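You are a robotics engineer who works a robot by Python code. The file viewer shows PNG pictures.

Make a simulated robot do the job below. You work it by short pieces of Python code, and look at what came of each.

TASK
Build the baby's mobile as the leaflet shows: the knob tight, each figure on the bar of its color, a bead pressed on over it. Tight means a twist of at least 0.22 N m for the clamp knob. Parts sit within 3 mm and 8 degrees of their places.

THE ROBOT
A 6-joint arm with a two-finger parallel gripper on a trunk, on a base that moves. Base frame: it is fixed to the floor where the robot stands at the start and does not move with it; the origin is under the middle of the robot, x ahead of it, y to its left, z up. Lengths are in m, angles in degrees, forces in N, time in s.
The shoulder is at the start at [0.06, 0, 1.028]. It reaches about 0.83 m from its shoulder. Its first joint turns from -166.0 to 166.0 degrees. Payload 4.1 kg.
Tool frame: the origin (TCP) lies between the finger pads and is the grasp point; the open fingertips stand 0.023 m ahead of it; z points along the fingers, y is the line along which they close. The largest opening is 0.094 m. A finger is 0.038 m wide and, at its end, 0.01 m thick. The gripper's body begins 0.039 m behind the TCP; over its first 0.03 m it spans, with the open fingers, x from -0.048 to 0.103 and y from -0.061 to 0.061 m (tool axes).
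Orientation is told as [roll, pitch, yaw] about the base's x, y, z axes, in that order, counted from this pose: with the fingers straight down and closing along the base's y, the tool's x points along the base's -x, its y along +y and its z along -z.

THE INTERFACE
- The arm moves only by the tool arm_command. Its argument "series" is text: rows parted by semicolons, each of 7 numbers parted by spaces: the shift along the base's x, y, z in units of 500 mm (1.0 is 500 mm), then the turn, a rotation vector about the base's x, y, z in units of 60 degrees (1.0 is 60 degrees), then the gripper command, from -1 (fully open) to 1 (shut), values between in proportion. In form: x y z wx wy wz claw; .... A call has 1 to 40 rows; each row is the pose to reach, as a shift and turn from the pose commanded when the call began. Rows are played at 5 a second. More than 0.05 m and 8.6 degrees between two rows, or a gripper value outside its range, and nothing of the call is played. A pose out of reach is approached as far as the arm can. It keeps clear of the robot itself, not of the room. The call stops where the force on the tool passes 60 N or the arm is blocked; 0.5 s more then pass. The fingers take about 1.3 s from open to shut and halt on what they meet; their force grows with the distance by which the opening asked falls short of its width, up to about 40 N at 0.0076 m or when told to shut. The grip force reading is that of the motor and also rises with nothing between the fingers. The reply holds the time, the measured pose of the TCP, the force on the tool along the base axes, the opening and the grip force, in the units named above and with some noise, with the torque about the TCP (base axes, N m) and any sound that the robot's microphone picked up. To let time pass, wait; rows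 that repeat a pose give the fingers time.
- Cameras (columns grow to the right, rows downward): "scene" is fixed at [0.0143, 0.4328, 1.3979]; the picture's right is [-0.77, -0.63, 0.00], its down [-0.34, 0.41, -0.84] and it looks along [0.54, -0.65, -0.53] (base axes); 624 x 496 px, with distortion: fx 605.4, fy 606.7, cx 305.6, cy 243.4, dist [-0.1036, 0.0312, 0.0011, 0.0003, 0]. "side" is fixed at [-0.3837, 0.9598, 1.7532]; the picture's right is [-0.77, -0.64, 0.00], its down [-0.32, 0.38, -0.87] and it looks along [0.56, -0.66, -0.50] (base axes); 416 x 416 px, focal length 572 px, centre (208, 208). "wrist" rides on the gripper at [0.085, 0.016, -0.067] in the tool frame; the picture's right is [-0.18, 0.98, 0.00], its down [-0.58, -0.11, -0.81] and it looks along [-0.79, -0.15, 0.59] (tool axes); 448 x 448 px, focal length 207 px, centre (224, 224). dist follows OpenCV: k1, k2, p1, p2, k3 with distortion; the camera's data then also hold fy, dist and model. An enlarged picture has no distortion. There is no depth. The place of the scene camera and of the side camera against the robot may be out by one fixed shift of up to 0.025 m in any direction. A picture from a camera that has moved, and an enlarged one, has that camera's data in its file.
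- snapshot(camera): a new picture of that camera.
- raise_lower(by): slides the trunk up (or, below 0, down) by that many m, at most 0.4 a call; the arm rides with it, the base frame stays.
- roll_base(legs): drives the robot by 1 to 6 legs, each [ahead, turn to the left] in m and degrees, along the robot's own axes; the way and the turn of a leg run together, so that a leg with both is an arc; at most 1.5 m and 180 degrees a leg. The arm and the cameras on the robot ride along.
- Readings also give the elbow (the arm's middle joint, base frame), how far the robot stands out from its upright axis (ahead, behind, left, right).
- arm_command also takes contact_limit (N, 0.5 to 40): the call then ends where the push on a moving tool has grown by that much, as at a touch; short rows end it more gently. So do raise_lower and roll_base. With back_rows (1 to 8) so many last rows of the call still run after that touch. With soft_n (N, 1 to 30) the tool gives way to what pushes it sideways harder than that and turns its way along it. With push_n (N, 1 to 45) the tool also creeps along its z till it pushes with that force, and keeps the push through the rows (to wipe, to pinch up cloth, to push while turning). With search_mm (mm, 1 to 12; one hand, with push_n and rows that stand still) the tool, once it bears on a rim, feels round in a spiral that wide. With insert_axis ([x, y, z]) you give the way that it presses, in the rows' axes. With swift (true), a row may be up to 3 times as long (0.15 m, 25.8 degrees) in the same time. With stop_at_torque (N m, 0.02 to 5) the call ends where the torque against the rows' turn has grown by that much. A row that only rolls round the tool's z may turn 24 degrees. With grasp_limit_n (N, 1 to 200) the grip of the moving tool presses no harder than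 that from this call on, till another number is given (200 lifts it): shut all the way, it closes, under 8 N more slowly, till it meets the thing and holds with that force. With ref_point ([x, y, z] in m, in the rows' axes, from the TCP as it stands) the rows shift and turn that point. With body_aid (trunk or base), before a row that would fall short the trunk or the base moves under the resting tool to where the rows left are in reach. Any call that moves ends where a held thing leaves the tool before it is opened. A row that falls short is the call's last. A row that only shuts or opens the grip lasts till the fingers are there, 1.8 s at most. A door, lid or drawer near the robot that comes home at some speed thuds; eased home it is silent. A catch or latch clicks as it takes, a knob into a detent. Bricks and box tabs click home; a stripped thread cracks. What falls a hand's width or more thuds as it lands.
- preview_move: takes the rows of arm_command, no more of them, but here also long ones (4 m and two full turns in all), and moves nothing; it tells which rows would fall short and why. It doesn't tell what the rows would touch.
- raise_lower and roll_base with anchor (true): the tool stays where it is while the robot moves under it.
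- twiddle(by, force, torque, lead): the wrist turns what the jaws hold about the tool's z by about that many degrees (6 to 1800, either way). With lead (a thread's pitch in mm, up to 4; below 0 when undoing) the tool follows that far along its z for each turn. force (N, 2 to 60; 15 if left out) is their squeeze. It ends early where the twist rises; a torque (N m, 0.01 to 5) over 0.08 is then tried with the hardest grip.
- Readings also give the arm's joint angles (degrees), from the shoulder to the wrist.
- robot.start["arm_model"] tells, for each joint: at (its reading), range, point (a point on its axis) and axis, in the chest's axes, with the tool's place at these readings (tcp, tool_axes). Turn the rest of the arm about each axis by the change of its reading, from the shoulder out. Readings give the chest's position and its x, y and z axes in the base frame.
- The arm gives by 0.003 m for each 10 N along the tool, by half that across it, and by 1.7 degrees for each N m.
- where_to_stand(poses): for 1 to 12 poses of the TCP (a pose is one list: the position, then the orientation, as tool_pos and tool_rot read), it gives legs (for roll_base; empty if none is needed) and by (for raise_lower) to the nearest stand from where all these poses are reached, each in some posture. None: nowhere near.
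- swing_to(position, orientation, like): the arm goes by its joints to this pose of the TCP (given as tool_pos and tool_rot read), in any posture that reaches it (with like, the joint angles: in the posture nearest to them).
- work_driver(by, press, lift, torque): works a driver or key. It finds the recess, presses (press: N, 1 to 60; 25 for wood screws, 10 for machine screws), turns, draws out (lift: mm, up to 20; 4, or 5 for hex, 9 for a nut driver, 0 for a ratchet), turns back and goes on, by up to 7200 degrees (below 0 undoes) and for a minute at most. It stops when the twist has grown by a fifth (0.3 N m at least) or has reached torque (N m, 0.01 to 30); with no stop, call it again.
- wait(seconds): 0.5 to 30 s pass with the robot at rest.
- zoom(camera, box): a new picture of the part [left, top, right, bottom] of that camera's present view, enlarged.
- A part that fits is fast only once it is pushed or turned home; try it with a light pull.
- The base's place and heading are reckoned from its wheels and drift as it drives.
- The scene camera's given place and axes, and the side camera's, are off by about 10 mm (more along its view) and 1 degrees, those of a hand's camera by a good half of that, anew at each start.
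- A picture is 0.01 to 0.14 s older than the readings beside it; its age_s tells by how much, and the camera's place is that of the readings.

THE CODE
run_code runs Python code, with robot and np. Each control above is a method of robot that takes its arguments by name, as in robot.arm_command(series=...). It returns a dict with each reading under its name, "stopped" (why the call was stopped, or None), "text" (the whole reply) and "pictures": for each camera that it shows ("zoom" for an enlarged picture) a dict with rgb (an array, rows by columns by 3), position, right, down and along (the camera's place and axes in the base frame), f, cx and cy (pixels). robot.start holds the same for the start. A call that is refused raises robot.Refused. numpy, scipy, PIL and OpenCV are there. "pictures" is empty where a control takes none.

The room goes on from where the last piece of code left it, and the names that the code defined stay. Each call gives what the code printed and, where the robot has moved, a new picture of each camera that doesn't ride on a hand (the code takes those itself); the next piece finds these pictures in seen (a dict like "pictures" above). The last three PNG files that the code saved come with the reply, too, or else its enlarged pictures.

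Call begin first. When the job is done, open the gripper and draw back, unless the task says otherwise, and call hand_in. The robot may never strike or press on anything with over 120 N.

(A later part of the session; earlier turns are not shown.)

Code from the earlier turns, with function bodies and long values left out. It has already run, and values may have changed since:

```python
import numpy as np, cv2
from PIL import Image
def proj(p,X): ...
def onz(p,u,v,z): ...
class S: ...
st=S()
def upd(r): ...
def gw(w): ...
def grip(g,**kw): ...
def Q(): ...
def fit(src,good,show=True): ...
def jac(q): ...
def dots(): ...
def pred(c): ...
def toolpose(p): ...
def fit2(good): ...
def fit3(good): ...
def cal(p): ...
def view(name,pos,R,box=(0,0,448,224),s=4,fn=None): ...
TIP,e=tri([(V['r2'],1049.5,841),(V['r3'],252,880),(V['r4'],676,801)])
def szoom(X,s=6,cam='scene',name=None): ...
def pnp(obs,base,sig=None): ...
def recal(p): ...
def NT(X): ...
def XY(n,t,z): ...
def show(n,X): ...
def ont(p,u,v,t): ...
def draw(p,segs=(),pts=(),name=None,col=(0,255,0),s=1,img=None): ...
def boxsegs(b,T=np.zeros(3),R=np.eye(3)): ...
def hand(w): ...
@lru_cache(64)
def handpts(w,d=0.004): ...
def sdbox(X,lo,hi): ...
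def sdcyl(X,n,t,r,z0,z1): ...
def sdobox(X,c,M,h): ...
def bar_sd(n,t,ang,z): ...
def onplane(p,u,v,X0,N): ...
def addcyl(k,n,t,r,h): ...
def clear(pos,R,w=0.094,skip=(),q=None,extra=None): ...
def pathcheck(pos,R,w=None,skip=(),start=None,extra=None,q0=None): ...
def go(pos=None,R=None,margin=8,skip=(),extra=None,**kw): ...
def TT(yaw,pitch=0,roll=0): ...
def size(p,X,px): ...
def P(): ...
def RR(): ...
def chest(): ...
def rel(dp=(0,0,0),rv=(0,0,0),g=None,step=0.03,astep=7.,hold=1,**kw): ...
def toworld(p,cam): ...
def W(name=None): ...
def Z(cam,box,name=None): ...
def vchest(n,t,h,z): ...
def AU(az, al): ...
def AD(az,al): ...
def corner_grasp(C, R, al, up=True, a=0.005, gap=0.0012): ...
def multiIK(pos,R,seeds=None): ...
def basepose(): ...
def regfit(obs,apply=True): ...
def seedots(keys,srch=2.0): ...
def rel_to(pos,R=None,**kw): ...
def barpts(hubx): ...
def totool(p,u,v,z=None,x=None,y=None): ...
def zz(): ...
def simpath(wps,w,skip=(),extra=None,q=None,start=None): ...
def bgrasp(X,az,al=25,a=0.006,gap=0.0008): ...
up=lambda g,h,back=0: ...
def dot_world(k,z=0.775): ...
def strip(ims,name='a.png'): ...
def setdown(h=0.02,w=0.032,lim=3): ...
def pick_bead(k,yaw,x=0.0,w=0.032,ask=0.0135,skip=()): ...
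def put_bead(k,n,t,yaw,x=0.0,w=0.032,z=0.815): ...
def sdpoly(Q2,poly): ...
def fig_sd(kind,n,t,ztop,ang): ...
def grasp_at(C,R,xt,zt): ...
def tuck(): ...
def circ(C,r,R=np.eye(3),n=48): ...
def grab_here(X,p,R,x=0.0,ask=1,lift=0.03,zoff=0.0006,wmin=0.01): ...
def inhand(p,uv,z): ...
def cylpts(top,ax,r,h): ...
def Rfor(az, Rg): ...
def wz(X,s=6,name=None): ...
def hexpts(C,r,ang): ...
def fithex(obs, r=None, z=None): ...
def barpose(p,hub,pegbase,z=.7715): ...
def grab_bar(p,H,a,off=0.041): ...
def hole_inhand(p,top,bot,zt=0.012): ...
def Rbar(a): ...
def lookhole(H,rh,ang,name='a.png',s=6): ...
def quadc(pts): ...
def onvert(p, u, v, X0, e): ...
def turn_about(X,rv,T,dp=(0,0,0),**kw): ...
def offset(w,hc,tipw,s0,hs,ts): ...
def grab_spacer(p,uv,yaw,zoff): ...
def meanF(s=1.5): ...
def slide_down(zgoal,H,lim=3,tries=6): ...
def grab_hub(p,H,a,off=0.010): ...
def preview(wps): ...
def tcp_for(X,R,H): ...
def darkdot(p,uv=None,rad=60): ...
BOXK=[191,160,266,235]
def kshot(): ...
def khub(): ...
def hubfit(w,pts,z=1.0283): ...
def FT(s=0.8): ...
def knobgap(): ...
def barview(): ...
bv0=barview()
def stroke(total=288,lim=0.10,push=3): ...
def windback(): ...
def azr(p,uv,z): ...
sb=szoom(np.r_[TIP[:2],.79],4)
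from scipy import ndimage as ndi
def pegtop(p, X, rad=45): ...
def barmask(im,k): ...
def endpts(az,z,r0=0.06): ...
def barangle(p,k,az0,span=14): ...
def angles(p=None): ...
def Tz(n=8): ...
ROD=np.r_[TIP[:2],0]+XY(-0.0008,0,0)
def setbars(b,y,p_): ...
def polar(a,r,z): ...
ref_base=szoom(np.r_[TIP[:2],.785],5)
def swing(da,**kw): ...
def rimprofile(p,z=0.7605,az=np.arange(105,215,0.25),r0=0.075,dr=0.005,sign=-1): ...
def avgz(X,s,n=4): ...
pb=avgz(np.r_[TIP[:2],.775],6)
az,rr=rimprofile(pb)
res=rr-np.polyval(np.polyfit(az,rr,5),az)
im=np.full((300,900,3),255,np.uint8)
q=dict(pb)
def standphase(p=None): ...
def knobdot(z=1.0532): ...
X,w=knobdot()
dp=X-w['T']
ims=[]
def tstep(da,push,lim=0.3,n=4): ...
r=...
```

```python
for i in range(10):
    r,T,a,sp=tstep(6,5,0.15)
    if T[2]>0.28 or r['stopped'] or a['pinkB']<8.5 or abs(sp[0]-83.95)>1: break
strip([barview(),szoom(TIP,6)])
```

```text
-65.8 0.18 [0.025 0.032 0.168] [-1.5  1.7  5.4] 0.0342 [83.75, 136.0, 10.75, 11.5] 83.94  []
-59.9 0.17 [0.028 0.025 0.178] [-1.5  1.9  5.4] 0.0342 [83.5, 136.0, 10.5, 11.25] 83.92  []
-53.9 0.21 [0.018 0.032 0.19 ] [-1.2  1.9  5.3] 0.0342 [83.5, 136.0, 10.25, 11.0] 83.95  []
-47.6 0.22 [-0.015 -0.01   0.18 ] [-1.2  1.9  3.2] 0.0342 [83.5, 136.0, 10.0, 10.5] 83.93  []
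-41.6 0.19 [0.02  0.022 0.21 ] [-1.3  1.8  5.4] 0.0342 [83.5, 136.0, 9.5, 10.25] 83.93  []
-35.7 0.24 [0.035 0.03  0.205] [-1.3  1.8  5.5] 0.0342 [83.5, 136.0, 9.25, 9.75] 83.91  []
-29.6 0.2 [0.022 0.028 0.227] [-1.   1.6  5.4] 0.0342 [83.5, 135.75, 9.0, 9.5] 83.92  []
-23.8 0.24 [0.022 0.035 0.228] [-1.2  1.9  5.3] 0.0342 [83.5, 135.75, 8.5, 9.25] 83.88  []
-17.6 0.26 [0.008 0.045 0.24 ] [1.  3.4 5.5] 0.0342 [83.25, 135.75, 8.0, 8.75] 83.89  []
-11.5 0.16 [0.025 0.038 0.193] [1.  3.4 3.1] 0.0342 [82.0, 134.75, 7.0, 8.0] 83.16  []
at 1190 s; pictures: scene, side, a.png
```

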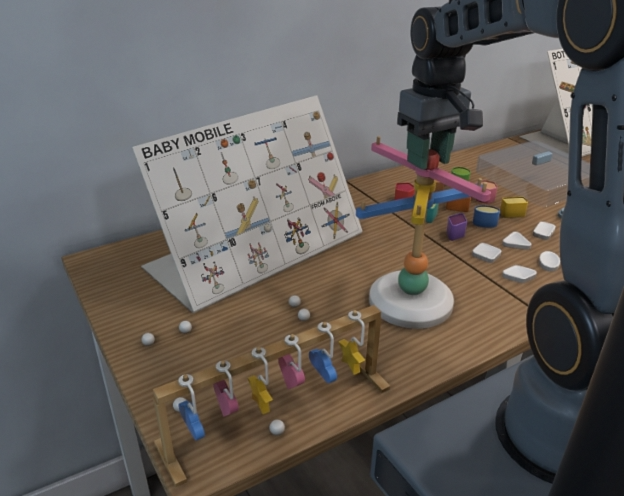

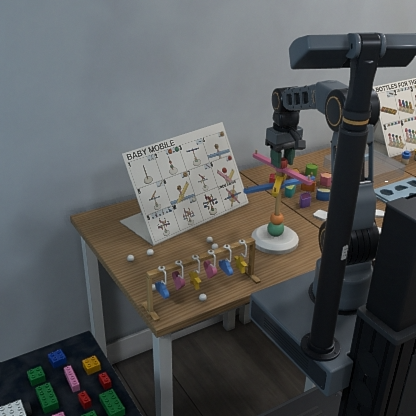

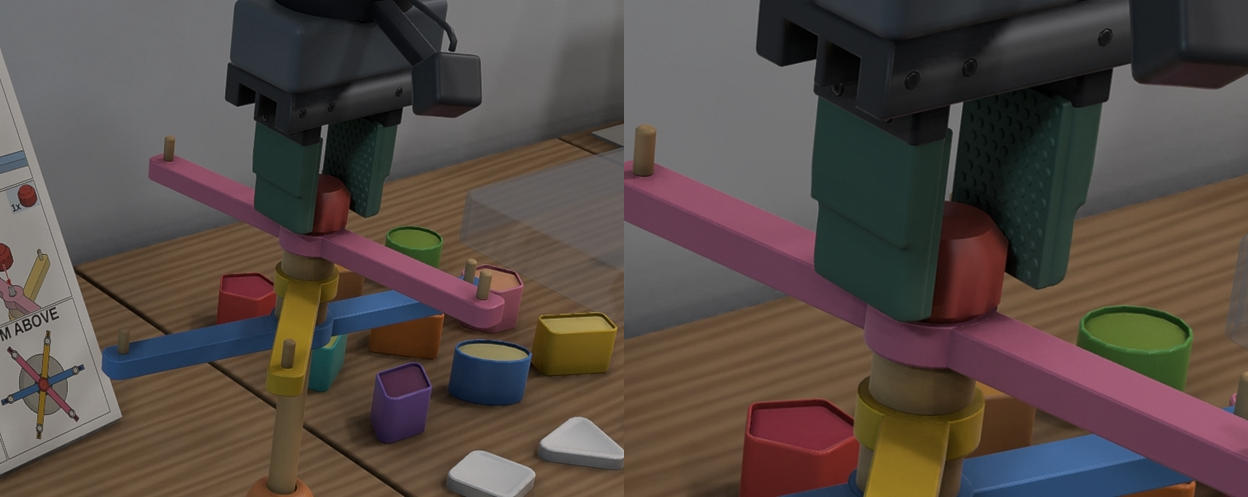

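```python
rel([0,0,0.001],[0,0,0.5],hold=2);grip(gw(0.046));print(angles(),standphase())
rel([0,0,0.05],step=0.008,hold=1)
def knobphase(p=None):
    p=p or szoom(TIP,6)
    az=np.arange(85,190,0.5);g=p['rgb'].astype(np.float32);out=[]
    for z in (1.0325,1.036,1.0395):
        uv=proj(p,np.array([polar(a,.0168,z) for a in az]))-0.5
        v=ndi.map_coordinates(g[...,0],[uv[:,1],uv[:,0]],order=1);v=v/np.polyval(np.polyfit(az,v,2),az)-1;out.append(v)
    v=np.mean(out,0)*np.hanning(len(az));c=np.mean(v*np.exp(-12j*np.radians(az)))
    return round((-np.degrees(np.angle(c))/12)%30,1),round(abs(c),4)
for i in range(3):
    print(angles(),standphase(),knobphase());upd(robot.wait(seconds=8))
s0=avgz(TIP,6);s0['rgb']=np.clip(s0['rgb']*1.6,0,255).astype(np.uint8);draw(s0,s=2,name='a.png')
wk_=wz(np.r_[ROD[:2],1.035],4);draw(wk_,s=2,name='b.png')
```

```text
{'blue': 82.5, 'yellow': 135.75, 'pinkA': 8.0, 'pinkB': 9.25} (np.float64(83.13), np.float64(0.051))
{'blue': 83.0, 'yellow': 137.0, 'pinkA': 10.25, 'pinkB': 11.5} (np.float64(83.1), np.float64(0.049)) (np.float64(6.1), np.float64(0.0159))
{'blue': 83.0, 'yellow': 137.25, 'pinkA': 10.5, 'pinkB': 11.5} (np.float64(83.11), np.float64(0.051)) (np.float64(6.1), np.float64(0.0161))
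{'blue': 83.0, 'yellow': 137.25, 'pinkA': 10.5, 'pinkB': 11.5} (np.float64(83.15), np.float64(0.049)) (np.float64(6.2), np.float64(0.0163))
at 1218 s; pictures: scene, side, a.png, b.png
```

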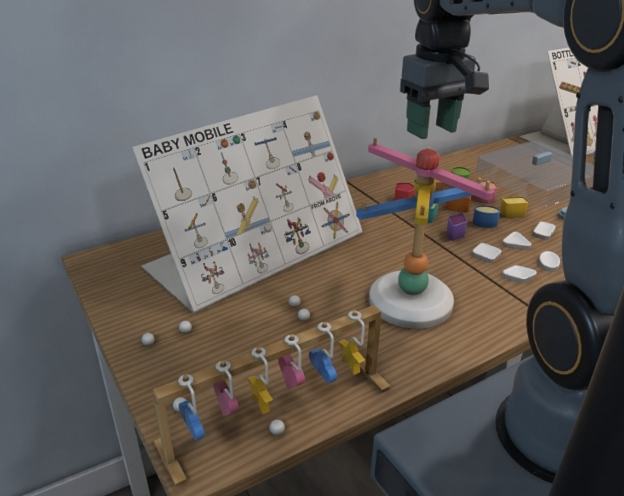

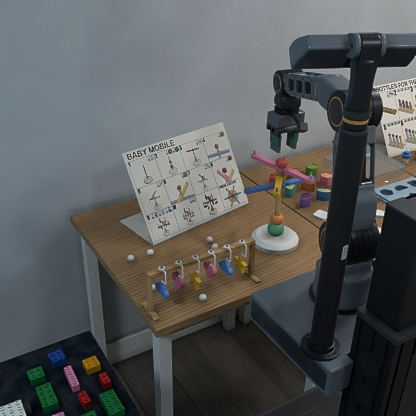

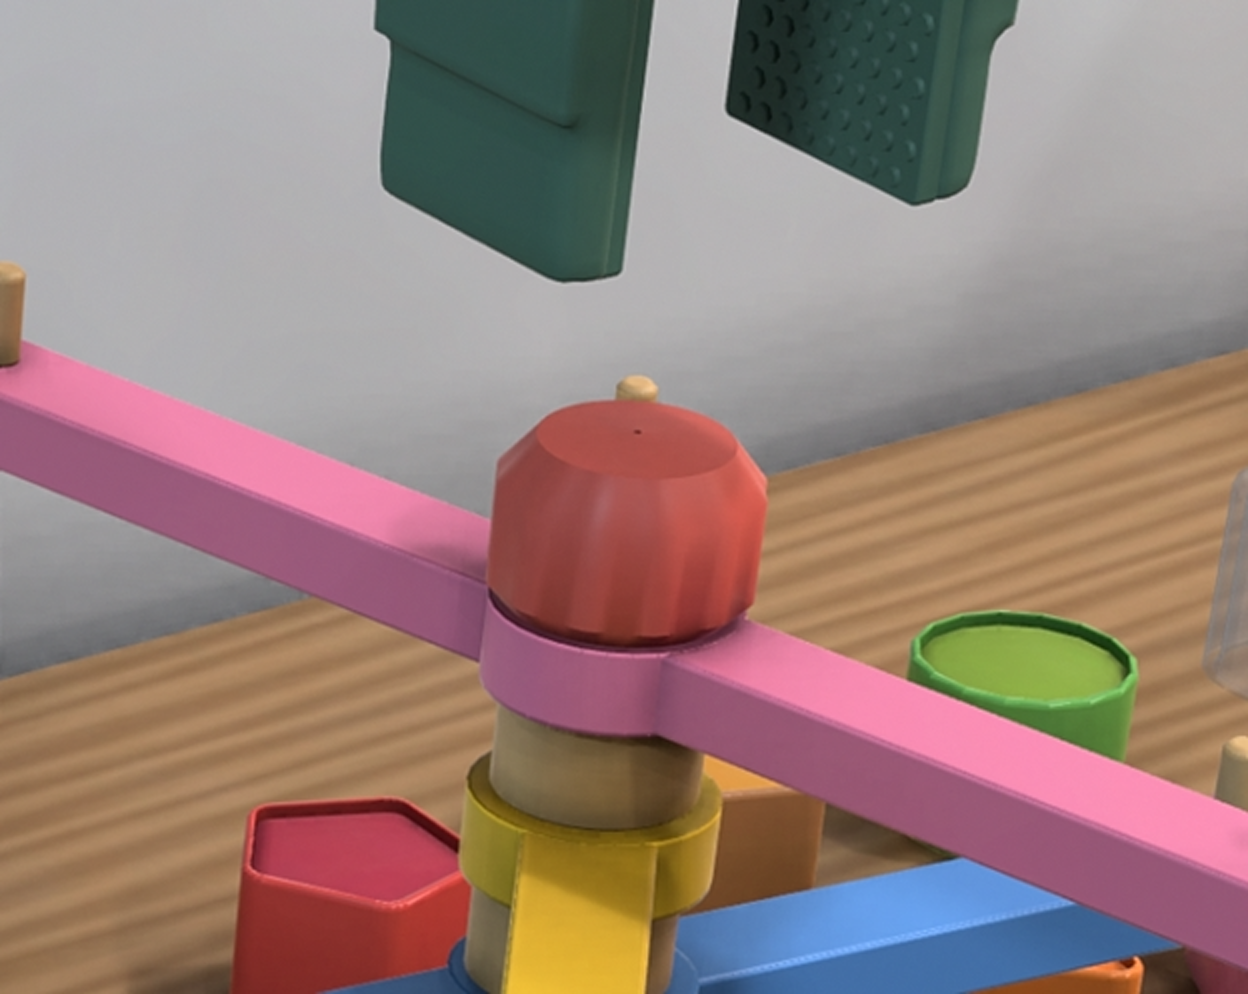

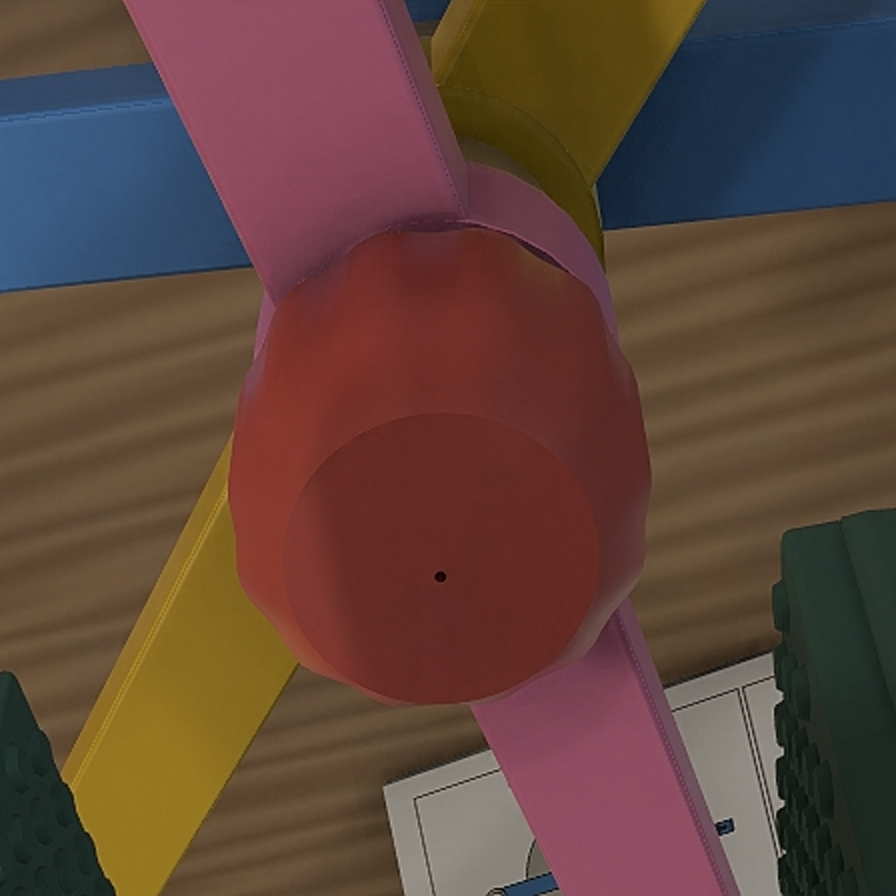

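```python
ROD=np.r_[TIP[:2],0]+XY(-0.0004,-0.0008,0)
def straddle(k,a,r=0.078,w=0.030):
    z={'pink':1.041,'yellow':1.013,'blue':0.985}[k]
    go(polar(a,r,1.10),TT(a-180),g=gw(w),step=0.015,hold=1);go(polar(a,r,z+0.02),TT(a-180),step=0.01,hold=1,margin=4)
    rr=rel([0,0,z-P()[2]],step=0.003,contact_limit=2.5,hold=2);assert not rr['stopped']
    return meanF(1.0)
def report(F0):
    F=meanF(0.6)-F0;T=P()-ROD;a=angles()
    print(round(np.degrees(np.arctan2(*NT(T)[1::-1]))%360,1),F.round(1),'torque',round(T[0]*F[1]-T[1]*F[0],3),list(a.values()),'stand',standphase()[0],'knob',knobphase());return a
setbars(83,137.2,11)
F0=straddle('pink',191);report(F0)
for i in range(9):
    r=swing(4.5 if i==0 else 2,contact_limit=5);a=report(F0)
    if r['stopped'] or a['pinkB']>22.5: break
strip([szoom(TIP,6)],'a.png')
```

```text
191.5 [ 0.4  0.  -0.3] torque -0.006 [83.0, 137.25, 10.5, 12.25] stand 82.76 knob (np.float64(2.8), np.float64(0.0134))
195.0 [ 0.  -0.5 -0.3] torque 0.036 [83.0, 137.25, 10.5, 12.25] stand 82.71 knob (np.float64(2.6), np.float64(0.0127))
198.1 [0.3 0.1 0.3] torque -0.007 [83.5, 138.25, 12.25, 14.0] stand 82.76 knob (np.float64(4.5), np.float64(0.0115))
199.0 [ 0.1  0.4 -0.2] torque -0.03 [85.25, 140.0, 14.5, 16.0] stand 83.69 knob (np.float64(8.2), np.float64(0.0127))
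202.4 [0.5 0.4 0.1] torque -0.027 [86.0, 141.25, 16.0, 17.75] stand 84.08 knob (np.float64(11.1), np.float64(0.0135))
203.7 [0.5 0.6 0. ] torque -0.046 [86.75, 142.0, 17.75, 19.0] stand 84.08 knob (np.float64(12.5), np.float64(0.0132))
205.9 [-0.1  0.6  0.1] torque -0.048 [87.75, 143.25, 19.75, 21.25] stand 84.35 knob (np.float64(14.7), np.float64(0.0126))
207.9 [-0.   0.7  0.1] torque -0.051 [88.75, 144.25, 21.75, 23.0] stand 84.64 knob (np.float64(17.0), np.float64(0.0133))
at 1236 s; pictures: scene, side, a.png
```

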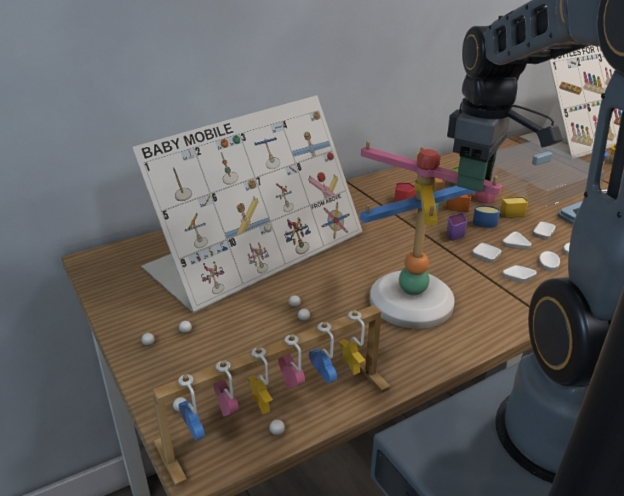

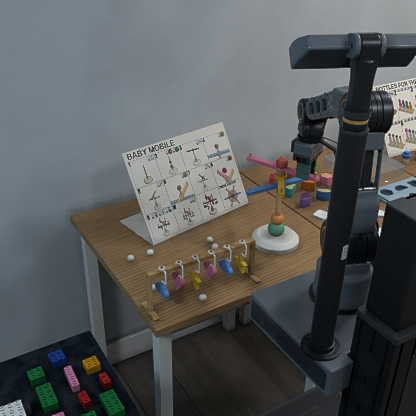

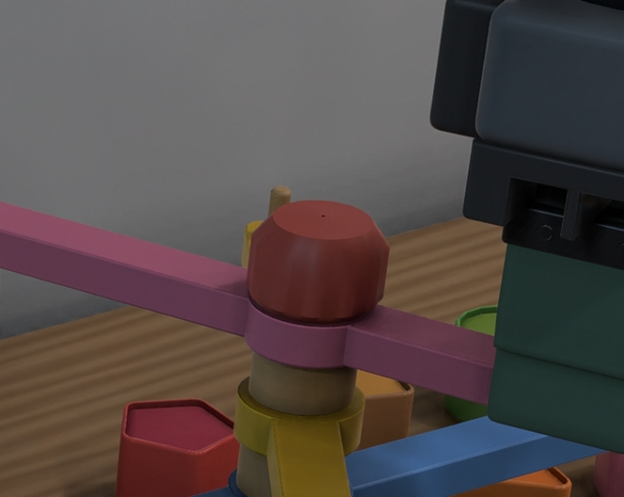

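```python
swing(-3);rel([0,0,0.058],step=0.008)
setbars(88.7,144.2,22.4)
go(np.r_[ROD[:2],1.10],TT(120),g=gw(0.046),step=0.015);go(np.r_[ROD[:2],1.085],TT(120),step=0.008,hold=2,margin=4)
X,w=knobdot();print(NT(X));dp=X-w['T']
rel([dp[0],dp[1],0],hold=0);rel([0,0,1.0565-w['T'][2]],step=0.003,contact_limit=3,hold=2)
ims=[];kshot()
def flutes(name='a.png'):
    p=cal(Z('wrist',[170,110,282,222]));C=p['T']+p['R']@np.array([0,0,0]);return p
pf=flutes();draw(pf,s=2,name='a.png');print(angles(),standphase(),knobphase(),Q())
```

```text
[ 0.5237 -0.2048  1.0532]
[219.4 225.4] [ 2.04 -0.4   1.6 ] [  13.4    6.6  105.     0.2   68.3 -133.6]
{'blue': 88.75, 'yellow': 144.25, 'pinkA': 21.75, 'pinkB': 23.25} (np.float64(84.62), np.float64(0.064)) (np.float64(17.3), np.float64(0.0154)) [  13.4    6.6  105.     0.2   68.3 -133.6]
at 1247 s; pictures: scene, side, a.png
```

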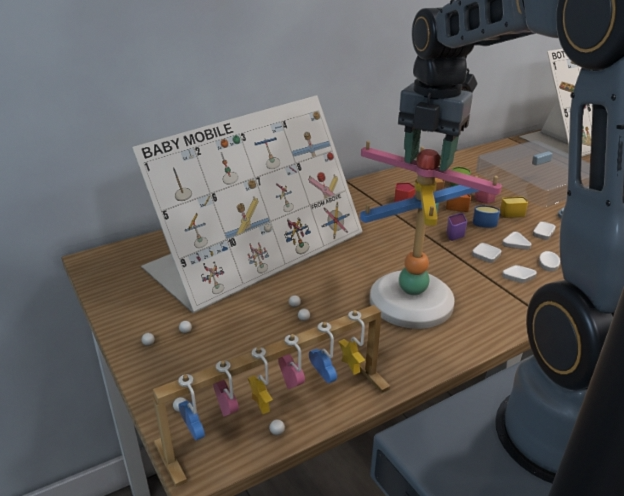

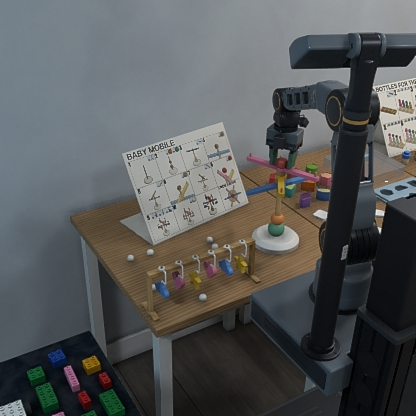

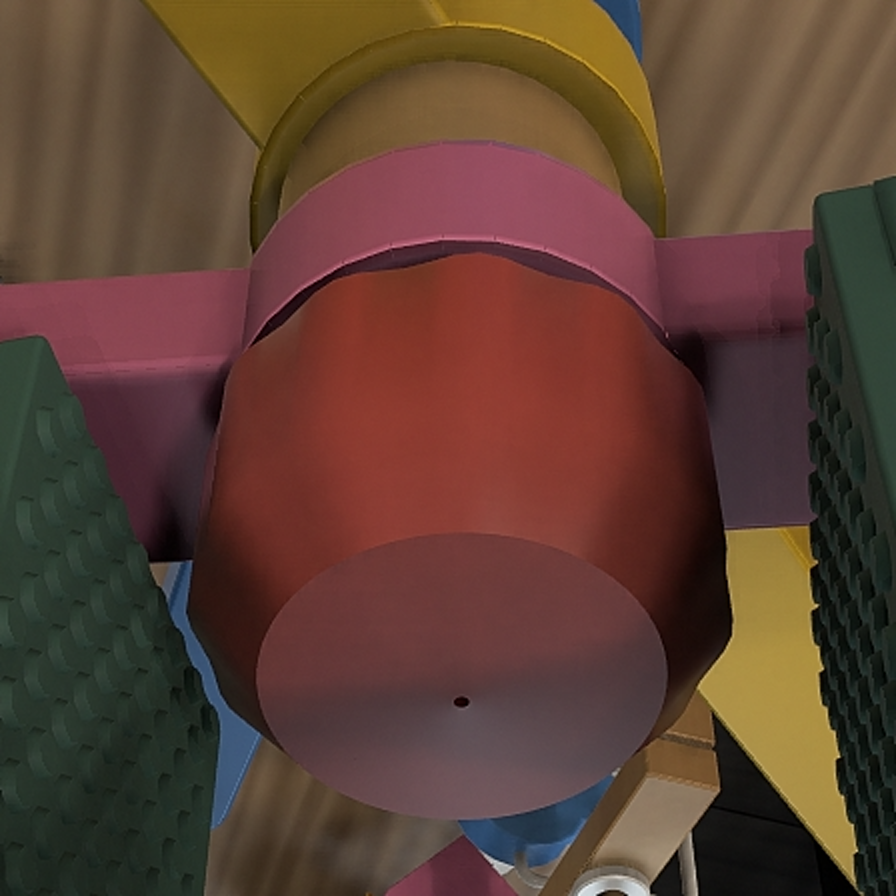

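```python
def flutephase(p=None):
    p=p or cal(Z('wrist',[170,110,282,222]))
    uv=darkdot(p,(230,350),60);D=onz(p,*uv,1.0528);zt=(p['T'][2]-1.0290)
    Dt=p['R'].T@(D-p['T'])
    im=p['rgb'].astype(np.float32);red=(im[...,0]-1.5*im[...,2])/(im.sum(2)+10)
    az=np.arange(-55,55,0.5);rs=np.linspace(.0135,.0175,81);out=[]
    for a in az:
        X=np.c_[Dt[0]+rs*np.cos(np.radians(a)),Dt[1]+rs*np.sin(np.radians(a)),zt+0*rs]@p['R'].T+p['T']
        q=proj(p,X)-0.5;v=ndi.map_coordinates(red,[q[:,1],q[:,0]],order=1);d=-np.gradient(ndi.gaussian_filter1d(v,1.5));out.append(rs[d.argmax()])
    out=np.array(out);res=(out-np.polyval(np.polyfit(az,out,2),az))*np.hanning(len(az));c=np.mean(res*np.exp(-12j*np.radians(az)))
    return round((-np.degrees(np.angle(c))/12+15)%30-15,1),round(abs(c)*4e3,2)  # crest angle from tool +x toward +y
print(flutephase(pf),flutephase())
ph=flutephase()[0]
# want crest at +-15; turning the hand anticlockwise (seen from above) by d adds d to the tool-frame angle
d=(15-ph+15)%30-15;print(d)
rel([0,0,0],[0,0,d],hold=2);print(flutephase())
r=grip(1);print(r['width'],flutephase(),Tz(4),angles())
def tstep(da,push,lim=0.3,n=4):
    r=rel([0,0,0],[0,0,-da],astep=1,hold=2,push_n=push,stop_at_torque=lim)
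    T,F=Tz(n);a=angles();sp=standphase();print(Q()[5],r['wrist_torque'][2],T[2],F,r['width'],'flute',flutephase()[0],list(a.values()),sp[0],r['stopped'] or '',[l for l in r['text'].split('\n') if 'sound' in l or 'click' in l or 'crack' in l]);return r,T,a,sp
for i in range(4):
    r,T,a,sp=tstep(2.5,8,0.25,6)
strip([barview()])
```

```text
(np.float64(14.2), np.float64(0.12)) (np.float64(-14.3), np.float64(0.17))
0.1999999999999993
(np.float64(14.0), np.float64(0.22))
0.035 (np.float64(13.0), np.float64(0.16)) (array([-0.017, -0.003, -0.01 ]), array([2.5, 0.1, 0.3])) {'blue': 88.75, 'yellow': 144.25, 'pinkA': 21.75, 'pinkB': 23.25}
-131.1 0.06 0.062 [ 4.5 -0.5  7.1] 0.035 flute 12.8 [88.25, 143.0, 19.5, 21.25] 84.67  []
-128.5 0.02 0.068 [ 2.7 -1.9  6.9] 0.035 flute 14.1 [87.75, 141.5, 17.25, 19.0] 84.7  []
-126.1 0.07 0.065 [ 2.  -1.6  8.9] 0.035 flute 13.6 [87.0, 140.25, 15.25, 17.0] 84.61  []
-123.3 0.1 0.073 [ 3.  -1.6  8.9] 0.035 flute 12.5 [86.5, 138.75, 12.75, 14.75] 84.62  []
at 1269 s; pictures: scene, side, a.png
```

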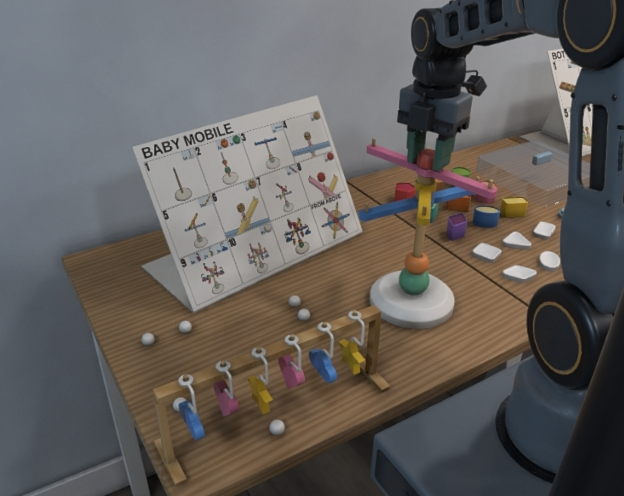

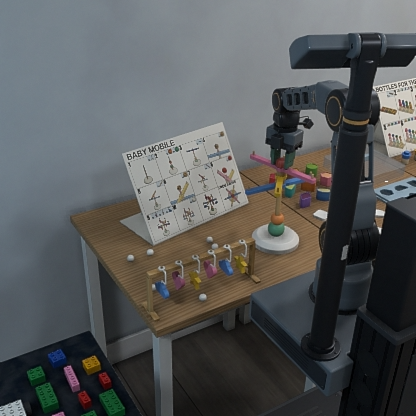

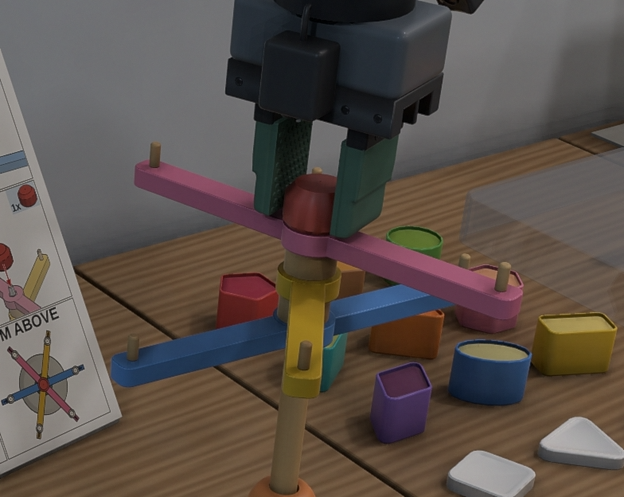

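```python
rel([0,0,0.002],hold=1);grip(gw(0.044));rel([0,0,0.001],[0,0,15],hold=2);ims=[];X=kshot()
# centre the hand on the dot
w=cal(Z('wrist',BOXK));D=onz(w,*darkdot(w),1.0528);dp=D-w['T'];print(NT(dp));rel([dp[0],dp[1],0],hold=2)
r=grip(1);T,F=Tz(3);print(r['width'],T,F)
def relieve(F,g=0.00012):
    if np.hypot(*F[:2])>1.5: rel(st.Rd@[F[0]*g,F[1]*g,0],hold=1)
def tstep(da,push,lim=0.3,n=4):
    r=rel([0,0,0],[0,0,-da],astep=1,hold=2,push_n=push,stop_at_torque=lim)
    T,F=Tz(n);a=angles();sp=standphase();print(Q()[5],r['wrist_torque'][2],T[2],F,r['width'],list(a.values()),sp[0],r['stopped'] or '',[l for l in r['text'].split('\n') if 'sound' in l or 'click' in l or 'crack' in l]);relieve(F);return r,T,a,sp
relieve(F)
for i in range(12):
    r,T,a,sp=tstep(4,12,0.3,5)
    if T[2]>0.28 or r['stopped'] or a['pinkB']<6.5 or abs(sp[0]-84.6)>1.2: break
strip([barview()])
```

```text
[226.3 222.3] [2.28 0.21 1.6 ] [  13.2    6.7  104.9    0.    68.5 -138.6]
[ 0.0005 -0.0006 -0.003 ]
0.0342 [-0.023 -0.013  0.03 ] [2.2 1.1 0.5]
-134.6 0.15 0.152 [ 0.7  0.1 11.4] 0.0342 [85.75, 137.5, 10.25, 12.5] 84.59  []
-131.0 0.24 0.212 [ 0.7  0.1 11.3] 0.0342 [85.5, 136.75, 9.0, 11.25] 84.54  []
-127.0 0.2 0.224 [ 0.9  0.1 13.7] 0.0342 [85.25, 136.5, 7.75, 10.25] 84.53  []
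-123.1 0.26 0.25 [ 0.7 -0.1 11.1] 0.0342 [85.25, 136.25, 7.0, 9.5] 84.5  []
-119.1 0.28 0.248 [ 0.6  0.1 11.3] 0.0342 [85.25, 136.25, 7.0, 9.25] 84.5  []
-115.2 0.3 0.262 [ 0.7 -0.2 11.3] 0.0342 [85.25, 136.25, 7.0, 8.75] 84.54  []
-111.1 0.28 0.244 [ 0.7 -0.2 11.4] 0.0342 [85.25, 136.25, 7.0, 8.0] 84.52  []
-106.9 0.33 0.258 [ 0.7 -0.  13.5] 0.0342 [85.0, 136.25, 7.0, 7.0] 84.51  []
-103.1 0.33 0.272 [ 0.7 -0.  11.2] 0.0342 [85.0, 136.0, 7.0, 7.0] 84.52  []
-99.1 0.33 0.266 [ 0.7 -0.3 11.4] 0.0342 [85.0, 136.0, 7.0, 7.0] 84.52  []
-95.3 0.36 0.306 [ 0.6 -0.2 11.4] 0.0339 [85.0, 135.75, 7.0, 7.0] 84.47  []
at 1324 s; pictures: scene, side, a.png
```

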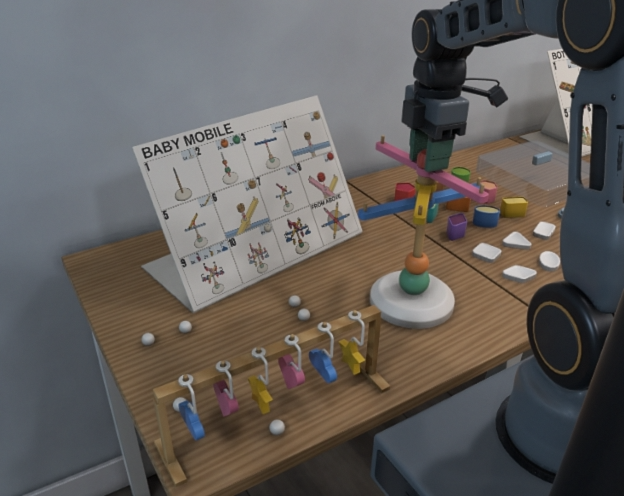

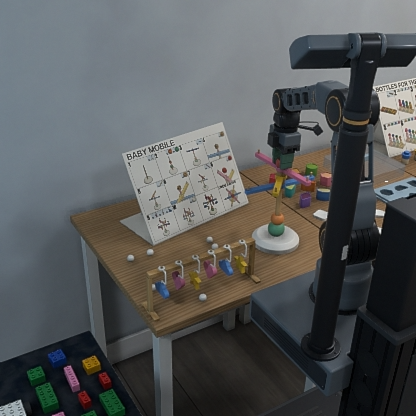

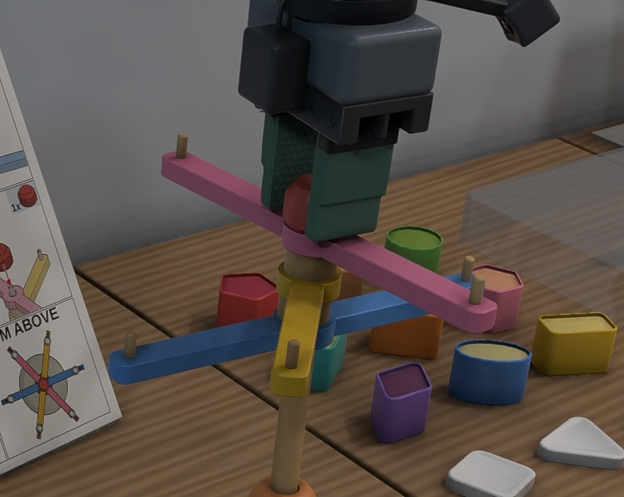

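```python
def angles(p=None):
    p=p or szoom(TIP-[0,0,.03],3)
    return dict(blue=barangle(p,'blue',84),yellow=barangle(p,'yellow',143),pinkA=barangle(p,'pink',16,22),pinkB=barangle(p,'pink',196,22)-180)
print(angles())
rel([0,0,0.003],hold=2);print(Tz(3),angles());grip(gw(0.046));print(angles(),standphase())
rel([0,0,0.045],step=0.008,hold=1)
for i in range(2):
    print(angles(),standphase(),knobphase());upd(robot.wait(seconds=4))
X,w=knobdot();print(NT(X))
s0=avgz(TIP,6);s0['rgb']=np.clip(s0['rgb']*1.6,0,255).astype(np.uint8);draw(s0,s=2,name='a.png')
```

```text
{'blue': 85.0, 'yellow': 136.0, 'pinkA': 1.5, 'pinkB': 5.0}
(array([0.067, 0.027, 0.223]), array([ 0.7, -0.2,  4.6])) {'blue': 85.0, 'yellow': 136.25, 'pinkA': 1.75, 'pinkB': 5.25}
{'blue': 85.5, 'yellow': 137.25, 'pinkA': 3.75, 'pinkB': 7.0} (np.float64(84.48), np.float64(0.058))
{'blue': 86.5, 'yellow': 139.25, 'pinkA': 6.75, 'pinkB': 9.25} (np.float64(84.45), np.float64(0.061)) (np.float64(4.7), np.float64(0.0144))
{'blue': 87.25, 'yellow': 141.5, 'pinkA': 10.25, 'pinkB': 12.5} (np.float64(84.46), np.float64(0.059)) (np.float64(8.3), np.float64(0.0141))
[ 0.5238 -0.2048  1.0532]
at 1337 s; pictures: scene, side, a.png
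```

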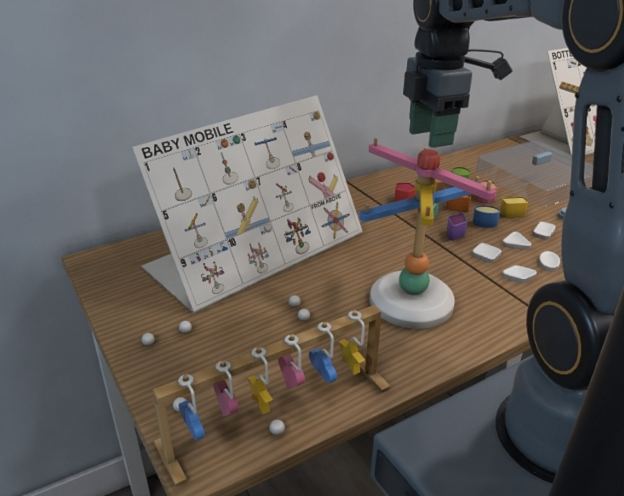

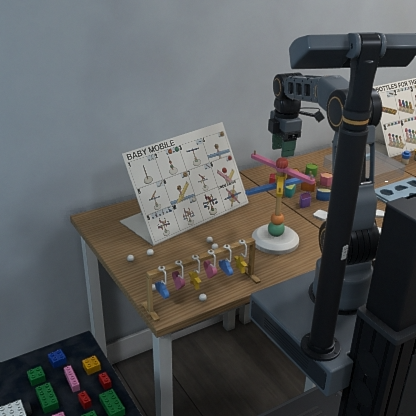

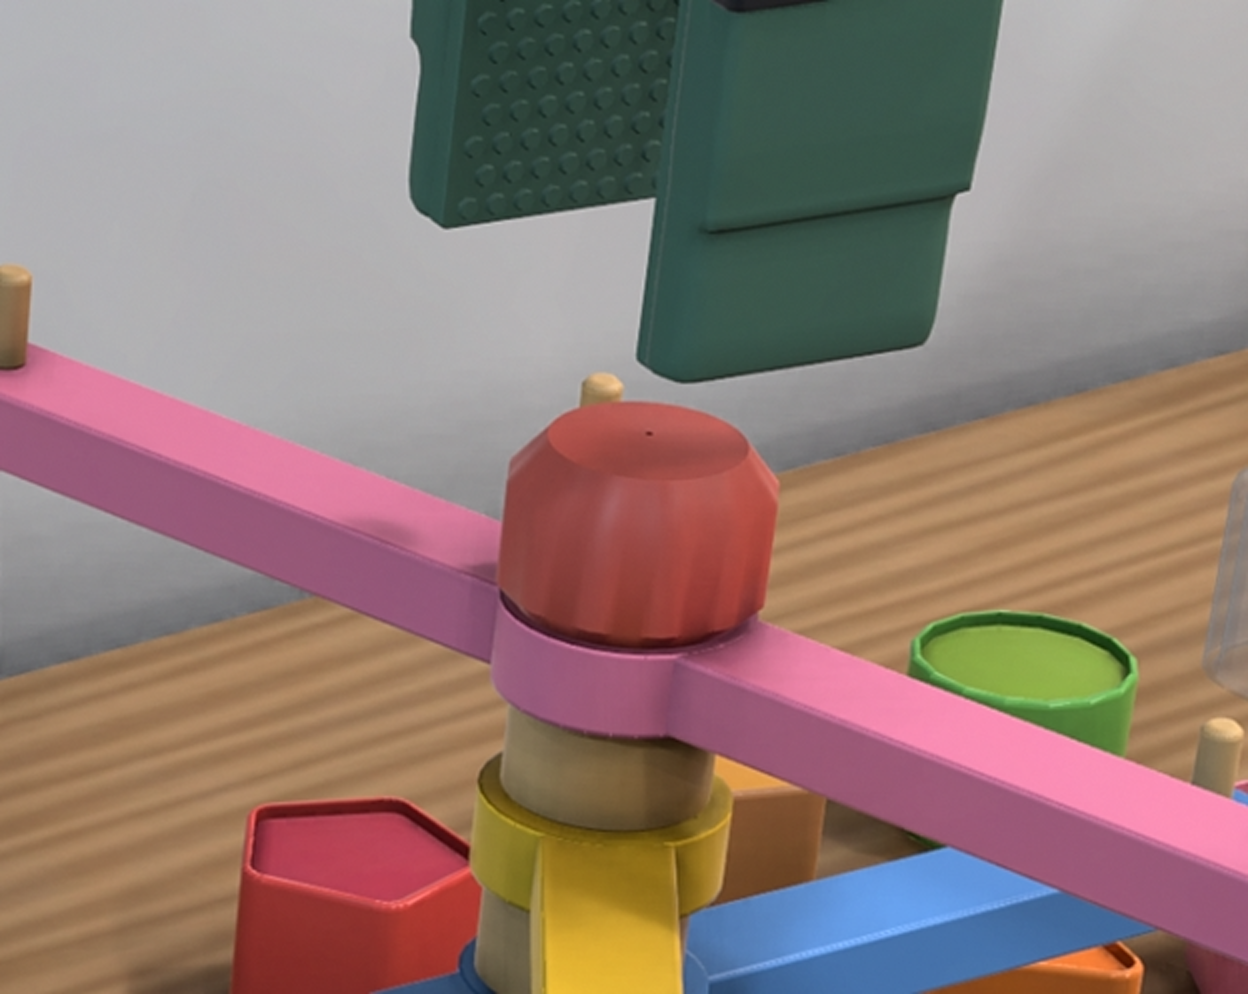

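```python
ROD=np.r_[X[:2],0]+XY(0.0003,0.0003,0)
ROD=np.r_[TIP[:2],0]+XY(0.0,-0.0020,0)
def endpts(az,z,r0=0.06):
    a=np.radians(az);e=XY(np.cos(a),np.sin(a),0);s=XY(-np.sin(a),np.cos(a),0)
    pl=[(r0,-.009),(r0,.009)]+[(.115+.005*np.cos(b),sg*(.004+.005*np.sin(b))) for sg in(1,-1) for b in np.linspace(0,np.pi/2,5)]
    return np.array([np.r_[(ROD+e*x+s*y)[:2],zz] for x,y in pl for zz in(z,z+.0115)])
s0=szoom(TIP,6);uv=darkdot(s0,(324,216),12);Ds=onz(s0,*uv,1.0528);print('dot by scene',NT(Ds),uv)
a=angles();print(a,standphase(),knobphase())
ap=(a['pinkA']+a['pinkB'])/2;setbars(a['blue'],a['yellow'],ap)
go(np.r_[X[:2],1.10],TT(ap+90),g=gw(0.046),step=0.015,hold=1);go(np.r_[X[:2],1.085],TT(ap+90),step=0.01,hold=2,margin=4)
X,w=knobdot();dp=X-w['T'];rel([dp[0],dp[1],0],hold=0);rel([0,0,1.056-w['T'][2]],step=0.004,contact_limit=3,hold=1)
r=rel([0,0,-0.008],step=0.001,contact_limit=3);print(bool(r['stopped']),NT(P()))
ims=[];sims=[]
for pn in (3,12,22,32):
    r=rel([0,0,0],hold=8,push_n=pn);T,F=Tz(2);print(pn,r['tool_pos'],T,F)
    s_=avgz(TIP-[0,0,.03],6,3);sims.append(s_)
strip([np.clip(s_['rgb'][60:460,200:440]*1.6,0,255).astype(np.uint8) for s_ in sims])
```

```text
dot by scene [ 0.5198 -0.202   1.0528] [324.0807 221.2998]
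{'blue': 87.25, 'yellow': 140.75, 'pinkA': 11.5, 'pinkB': 11.25} (np.float64(83.86), np.float64(0.062)) (np.float64(6.8), np.float64(0.0133))
True [ 0.5225 -0.2051  1.0498]
3 [0.4309, -0.3774, 1.0497] [ 0.03  -0.08   0.005] [-0.2  0.4  2.7]
12 [0.4309, -0.3773, 1.0496] [ 0.12  -0.025  0.035] [ 0.  -0.2 11.5]
22 [0.4309, -0.3773, 1.0496] [0.135 0.04  0.09 ] [ 0.2 -0.3 20.2]
32 [0.4308, -0.3774, 1.0496] [0.07  0.165 0.055] [ 0.3  0.  31.5]
at 1356 s; pictures: scene, side, a.png
```

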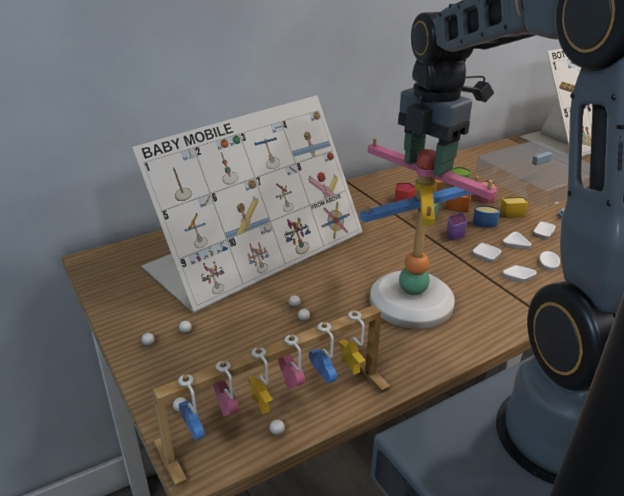

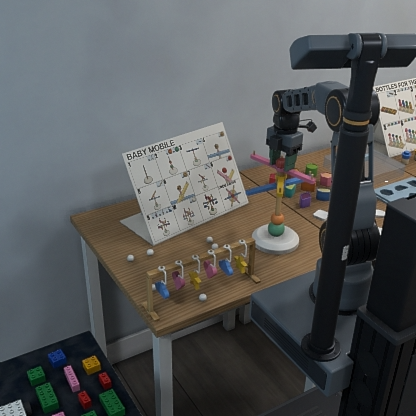

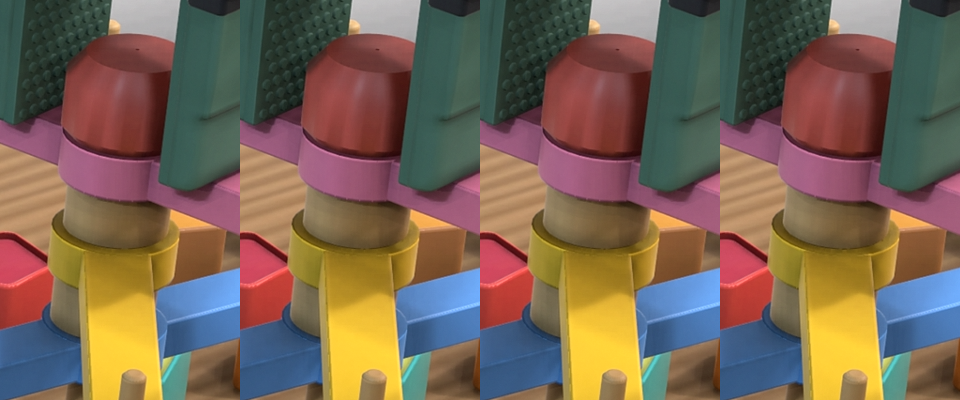

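```python
def shift(a,b,box):
    x0,y0,x1,y1=box;A=a['rgb'][y0:y1,x0:x1].mean(2).astype(np.float32);B=b['rgb'][y0:y1,x0:x1].mean(2).astype(np.float32)
    Wm=np.eye(2,3,dtype=np.float32);cv2.findTransformECC(A,B,Wm,cv2.MOTION_TRANSLATION,(3,100,1e-6),None,1);return Wm[:,2].round(2)
for nm,box in dict(knobtop=(275,88,355,140),pinkbot=(262,235,345,272),yellow=(245,280,285,350),blue=(205,365,275,420)).items():
    print(nm,[shift(sims[0],s_,box).tolist() for s_ in sims[1:]])
wim=[cal(Z('wrist',[170,110,282,222]))]
for i in range(3):
    r=rel([0,0,0],[0,0,4],astep=1,hold=2,push_n=32,stop_at_torque=0.45);T,F=Tz(3)
    print(Q()[5],r['wrist_torque'],T,F,angles(),standphase()[0],knobphase(),r['stopped']);wim.append(cal(Z('wrist',[170,110,282,222])))
    if r['stopped']: break
strip(wim)
```

```text
knobtop [[-0.009999999776482582, 0.07999999821186066], [-0.10000000149011612, 0.10999999940395355], [-0.27000001072883606, 0.1599999964237213]]
pinkbot [[0.07999999821186066, 0.05000000074505806], [0.03999999910593033, 0.07999999821186066], [0.10999999940395355, 0.14000000059604645]]
yellow [[0.029999999329447746, 0.019999999552965164], [0.009999999776482582, 0.0], [-0.009999999776482582, 0.05999999865889549]]
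blue [[-0.019999999552965164, 0.009999999776482582], [0.019999999552965164, 0.019999999552965164], [0.019999999552965164, 0.07999999821186066]]
-118.6 [0.17, 0.3, -0.04] [ 0.14   0.213 -0.007] [ 0.4  0.1 33.4] {'blue': 89.25, 'yellow': 143.25, 'pinkA': 16.5, 'pinkB': 16.0} 83.85 (np.float64(6.3), np.float64(0.0222)) None
-123.1 [0.14, 0.3, -0.11] [ 0.16   0.313 -0.03 ] [ 0.6 -0.1 31.3] {'blue': 91.25, 'yellow': 145.5, 'pinkA': 21.0, 'pinkB': 20.5} 83.84 (np.float64(12.4), np.float64(0.0181)) None
-127.0 [0.13, 0.21, -0.02] [ 0.12   0.203 -0.033] [ 0.   0.2 30.9] {'blue': 92.5, 'yellow': 147.5, 'pinkA': 25.0, 'pinkB': 24.25} 83.85 (np.float64(17.5), np.float64(0.0127)) None
at 1366 s; pictures: scene, side, a.png
```

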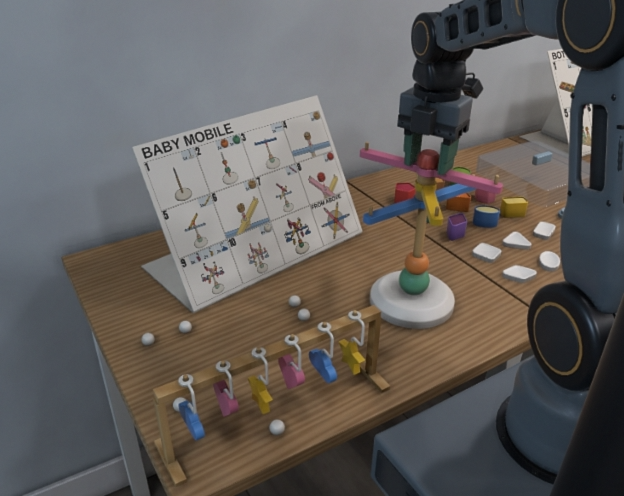

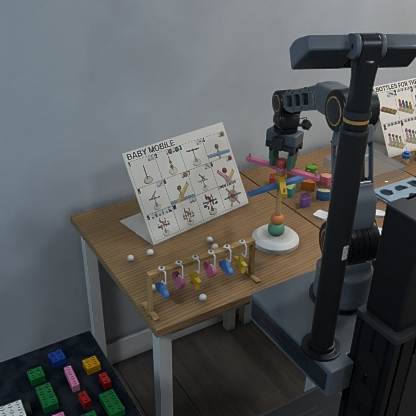

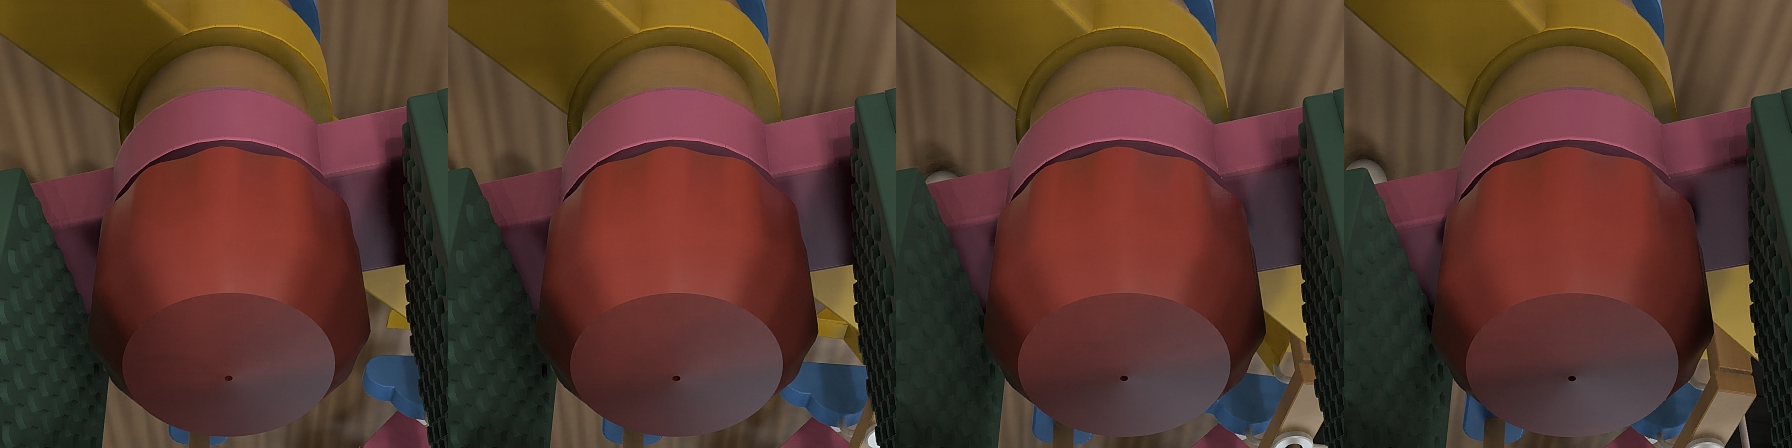

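```python
rel([0,0,0.012],step=0.002,hold=1);print(angles());rel([0,0,0.05],step=0.008,hold=1)
print(angles(),standphase(),knobphase())
now3=avgz(TIP-[0,0,.03],3,4)
A=np.clip(bv0[150:497,230:400].astype(float)*1.6,0,255).astype(np.uint8);B=np.clip(now3['rgb'][150:497,230:400]*1.6,0,255).astype(np.uint8)
Image.fromarray(cv2.resize(np.hstack([A,B]),None,fx=3,fy=3,interpolation=cv2.INTER_CUBIC)).save('a.png')
for nm,box in dict(orange=(250,476,320,497),rod=(268,400,308,470)).items():
    try: print(nm,shift({'rgb':bv0},now3,box))
    except Exception as e: print(nm,'fail')
nb=avgz(np.r_[TIP[:2],.785],5,3);print('base since first contact',shift(ref_base,nb,(200,40,540,440)))
```

```text
{'blue': 92.5, 'yellow': 147.25, 'pinkA': 25.0, 'pinkB': 24.25}
{'blue': 92.5, 'yellow': 147.25, 'pinkA': 25.0, 'pinkB': 24.25} (np.float64(83.88), np.float64(0.061)) (np.float64(19.5), np.float64(0.0129))
orange [2.94 0.4 ]
rod [2.63 1.6 ]
base since first contact [ 3.61 -1.  ]
at 1370 s; pictures: scene, side, a.png
```

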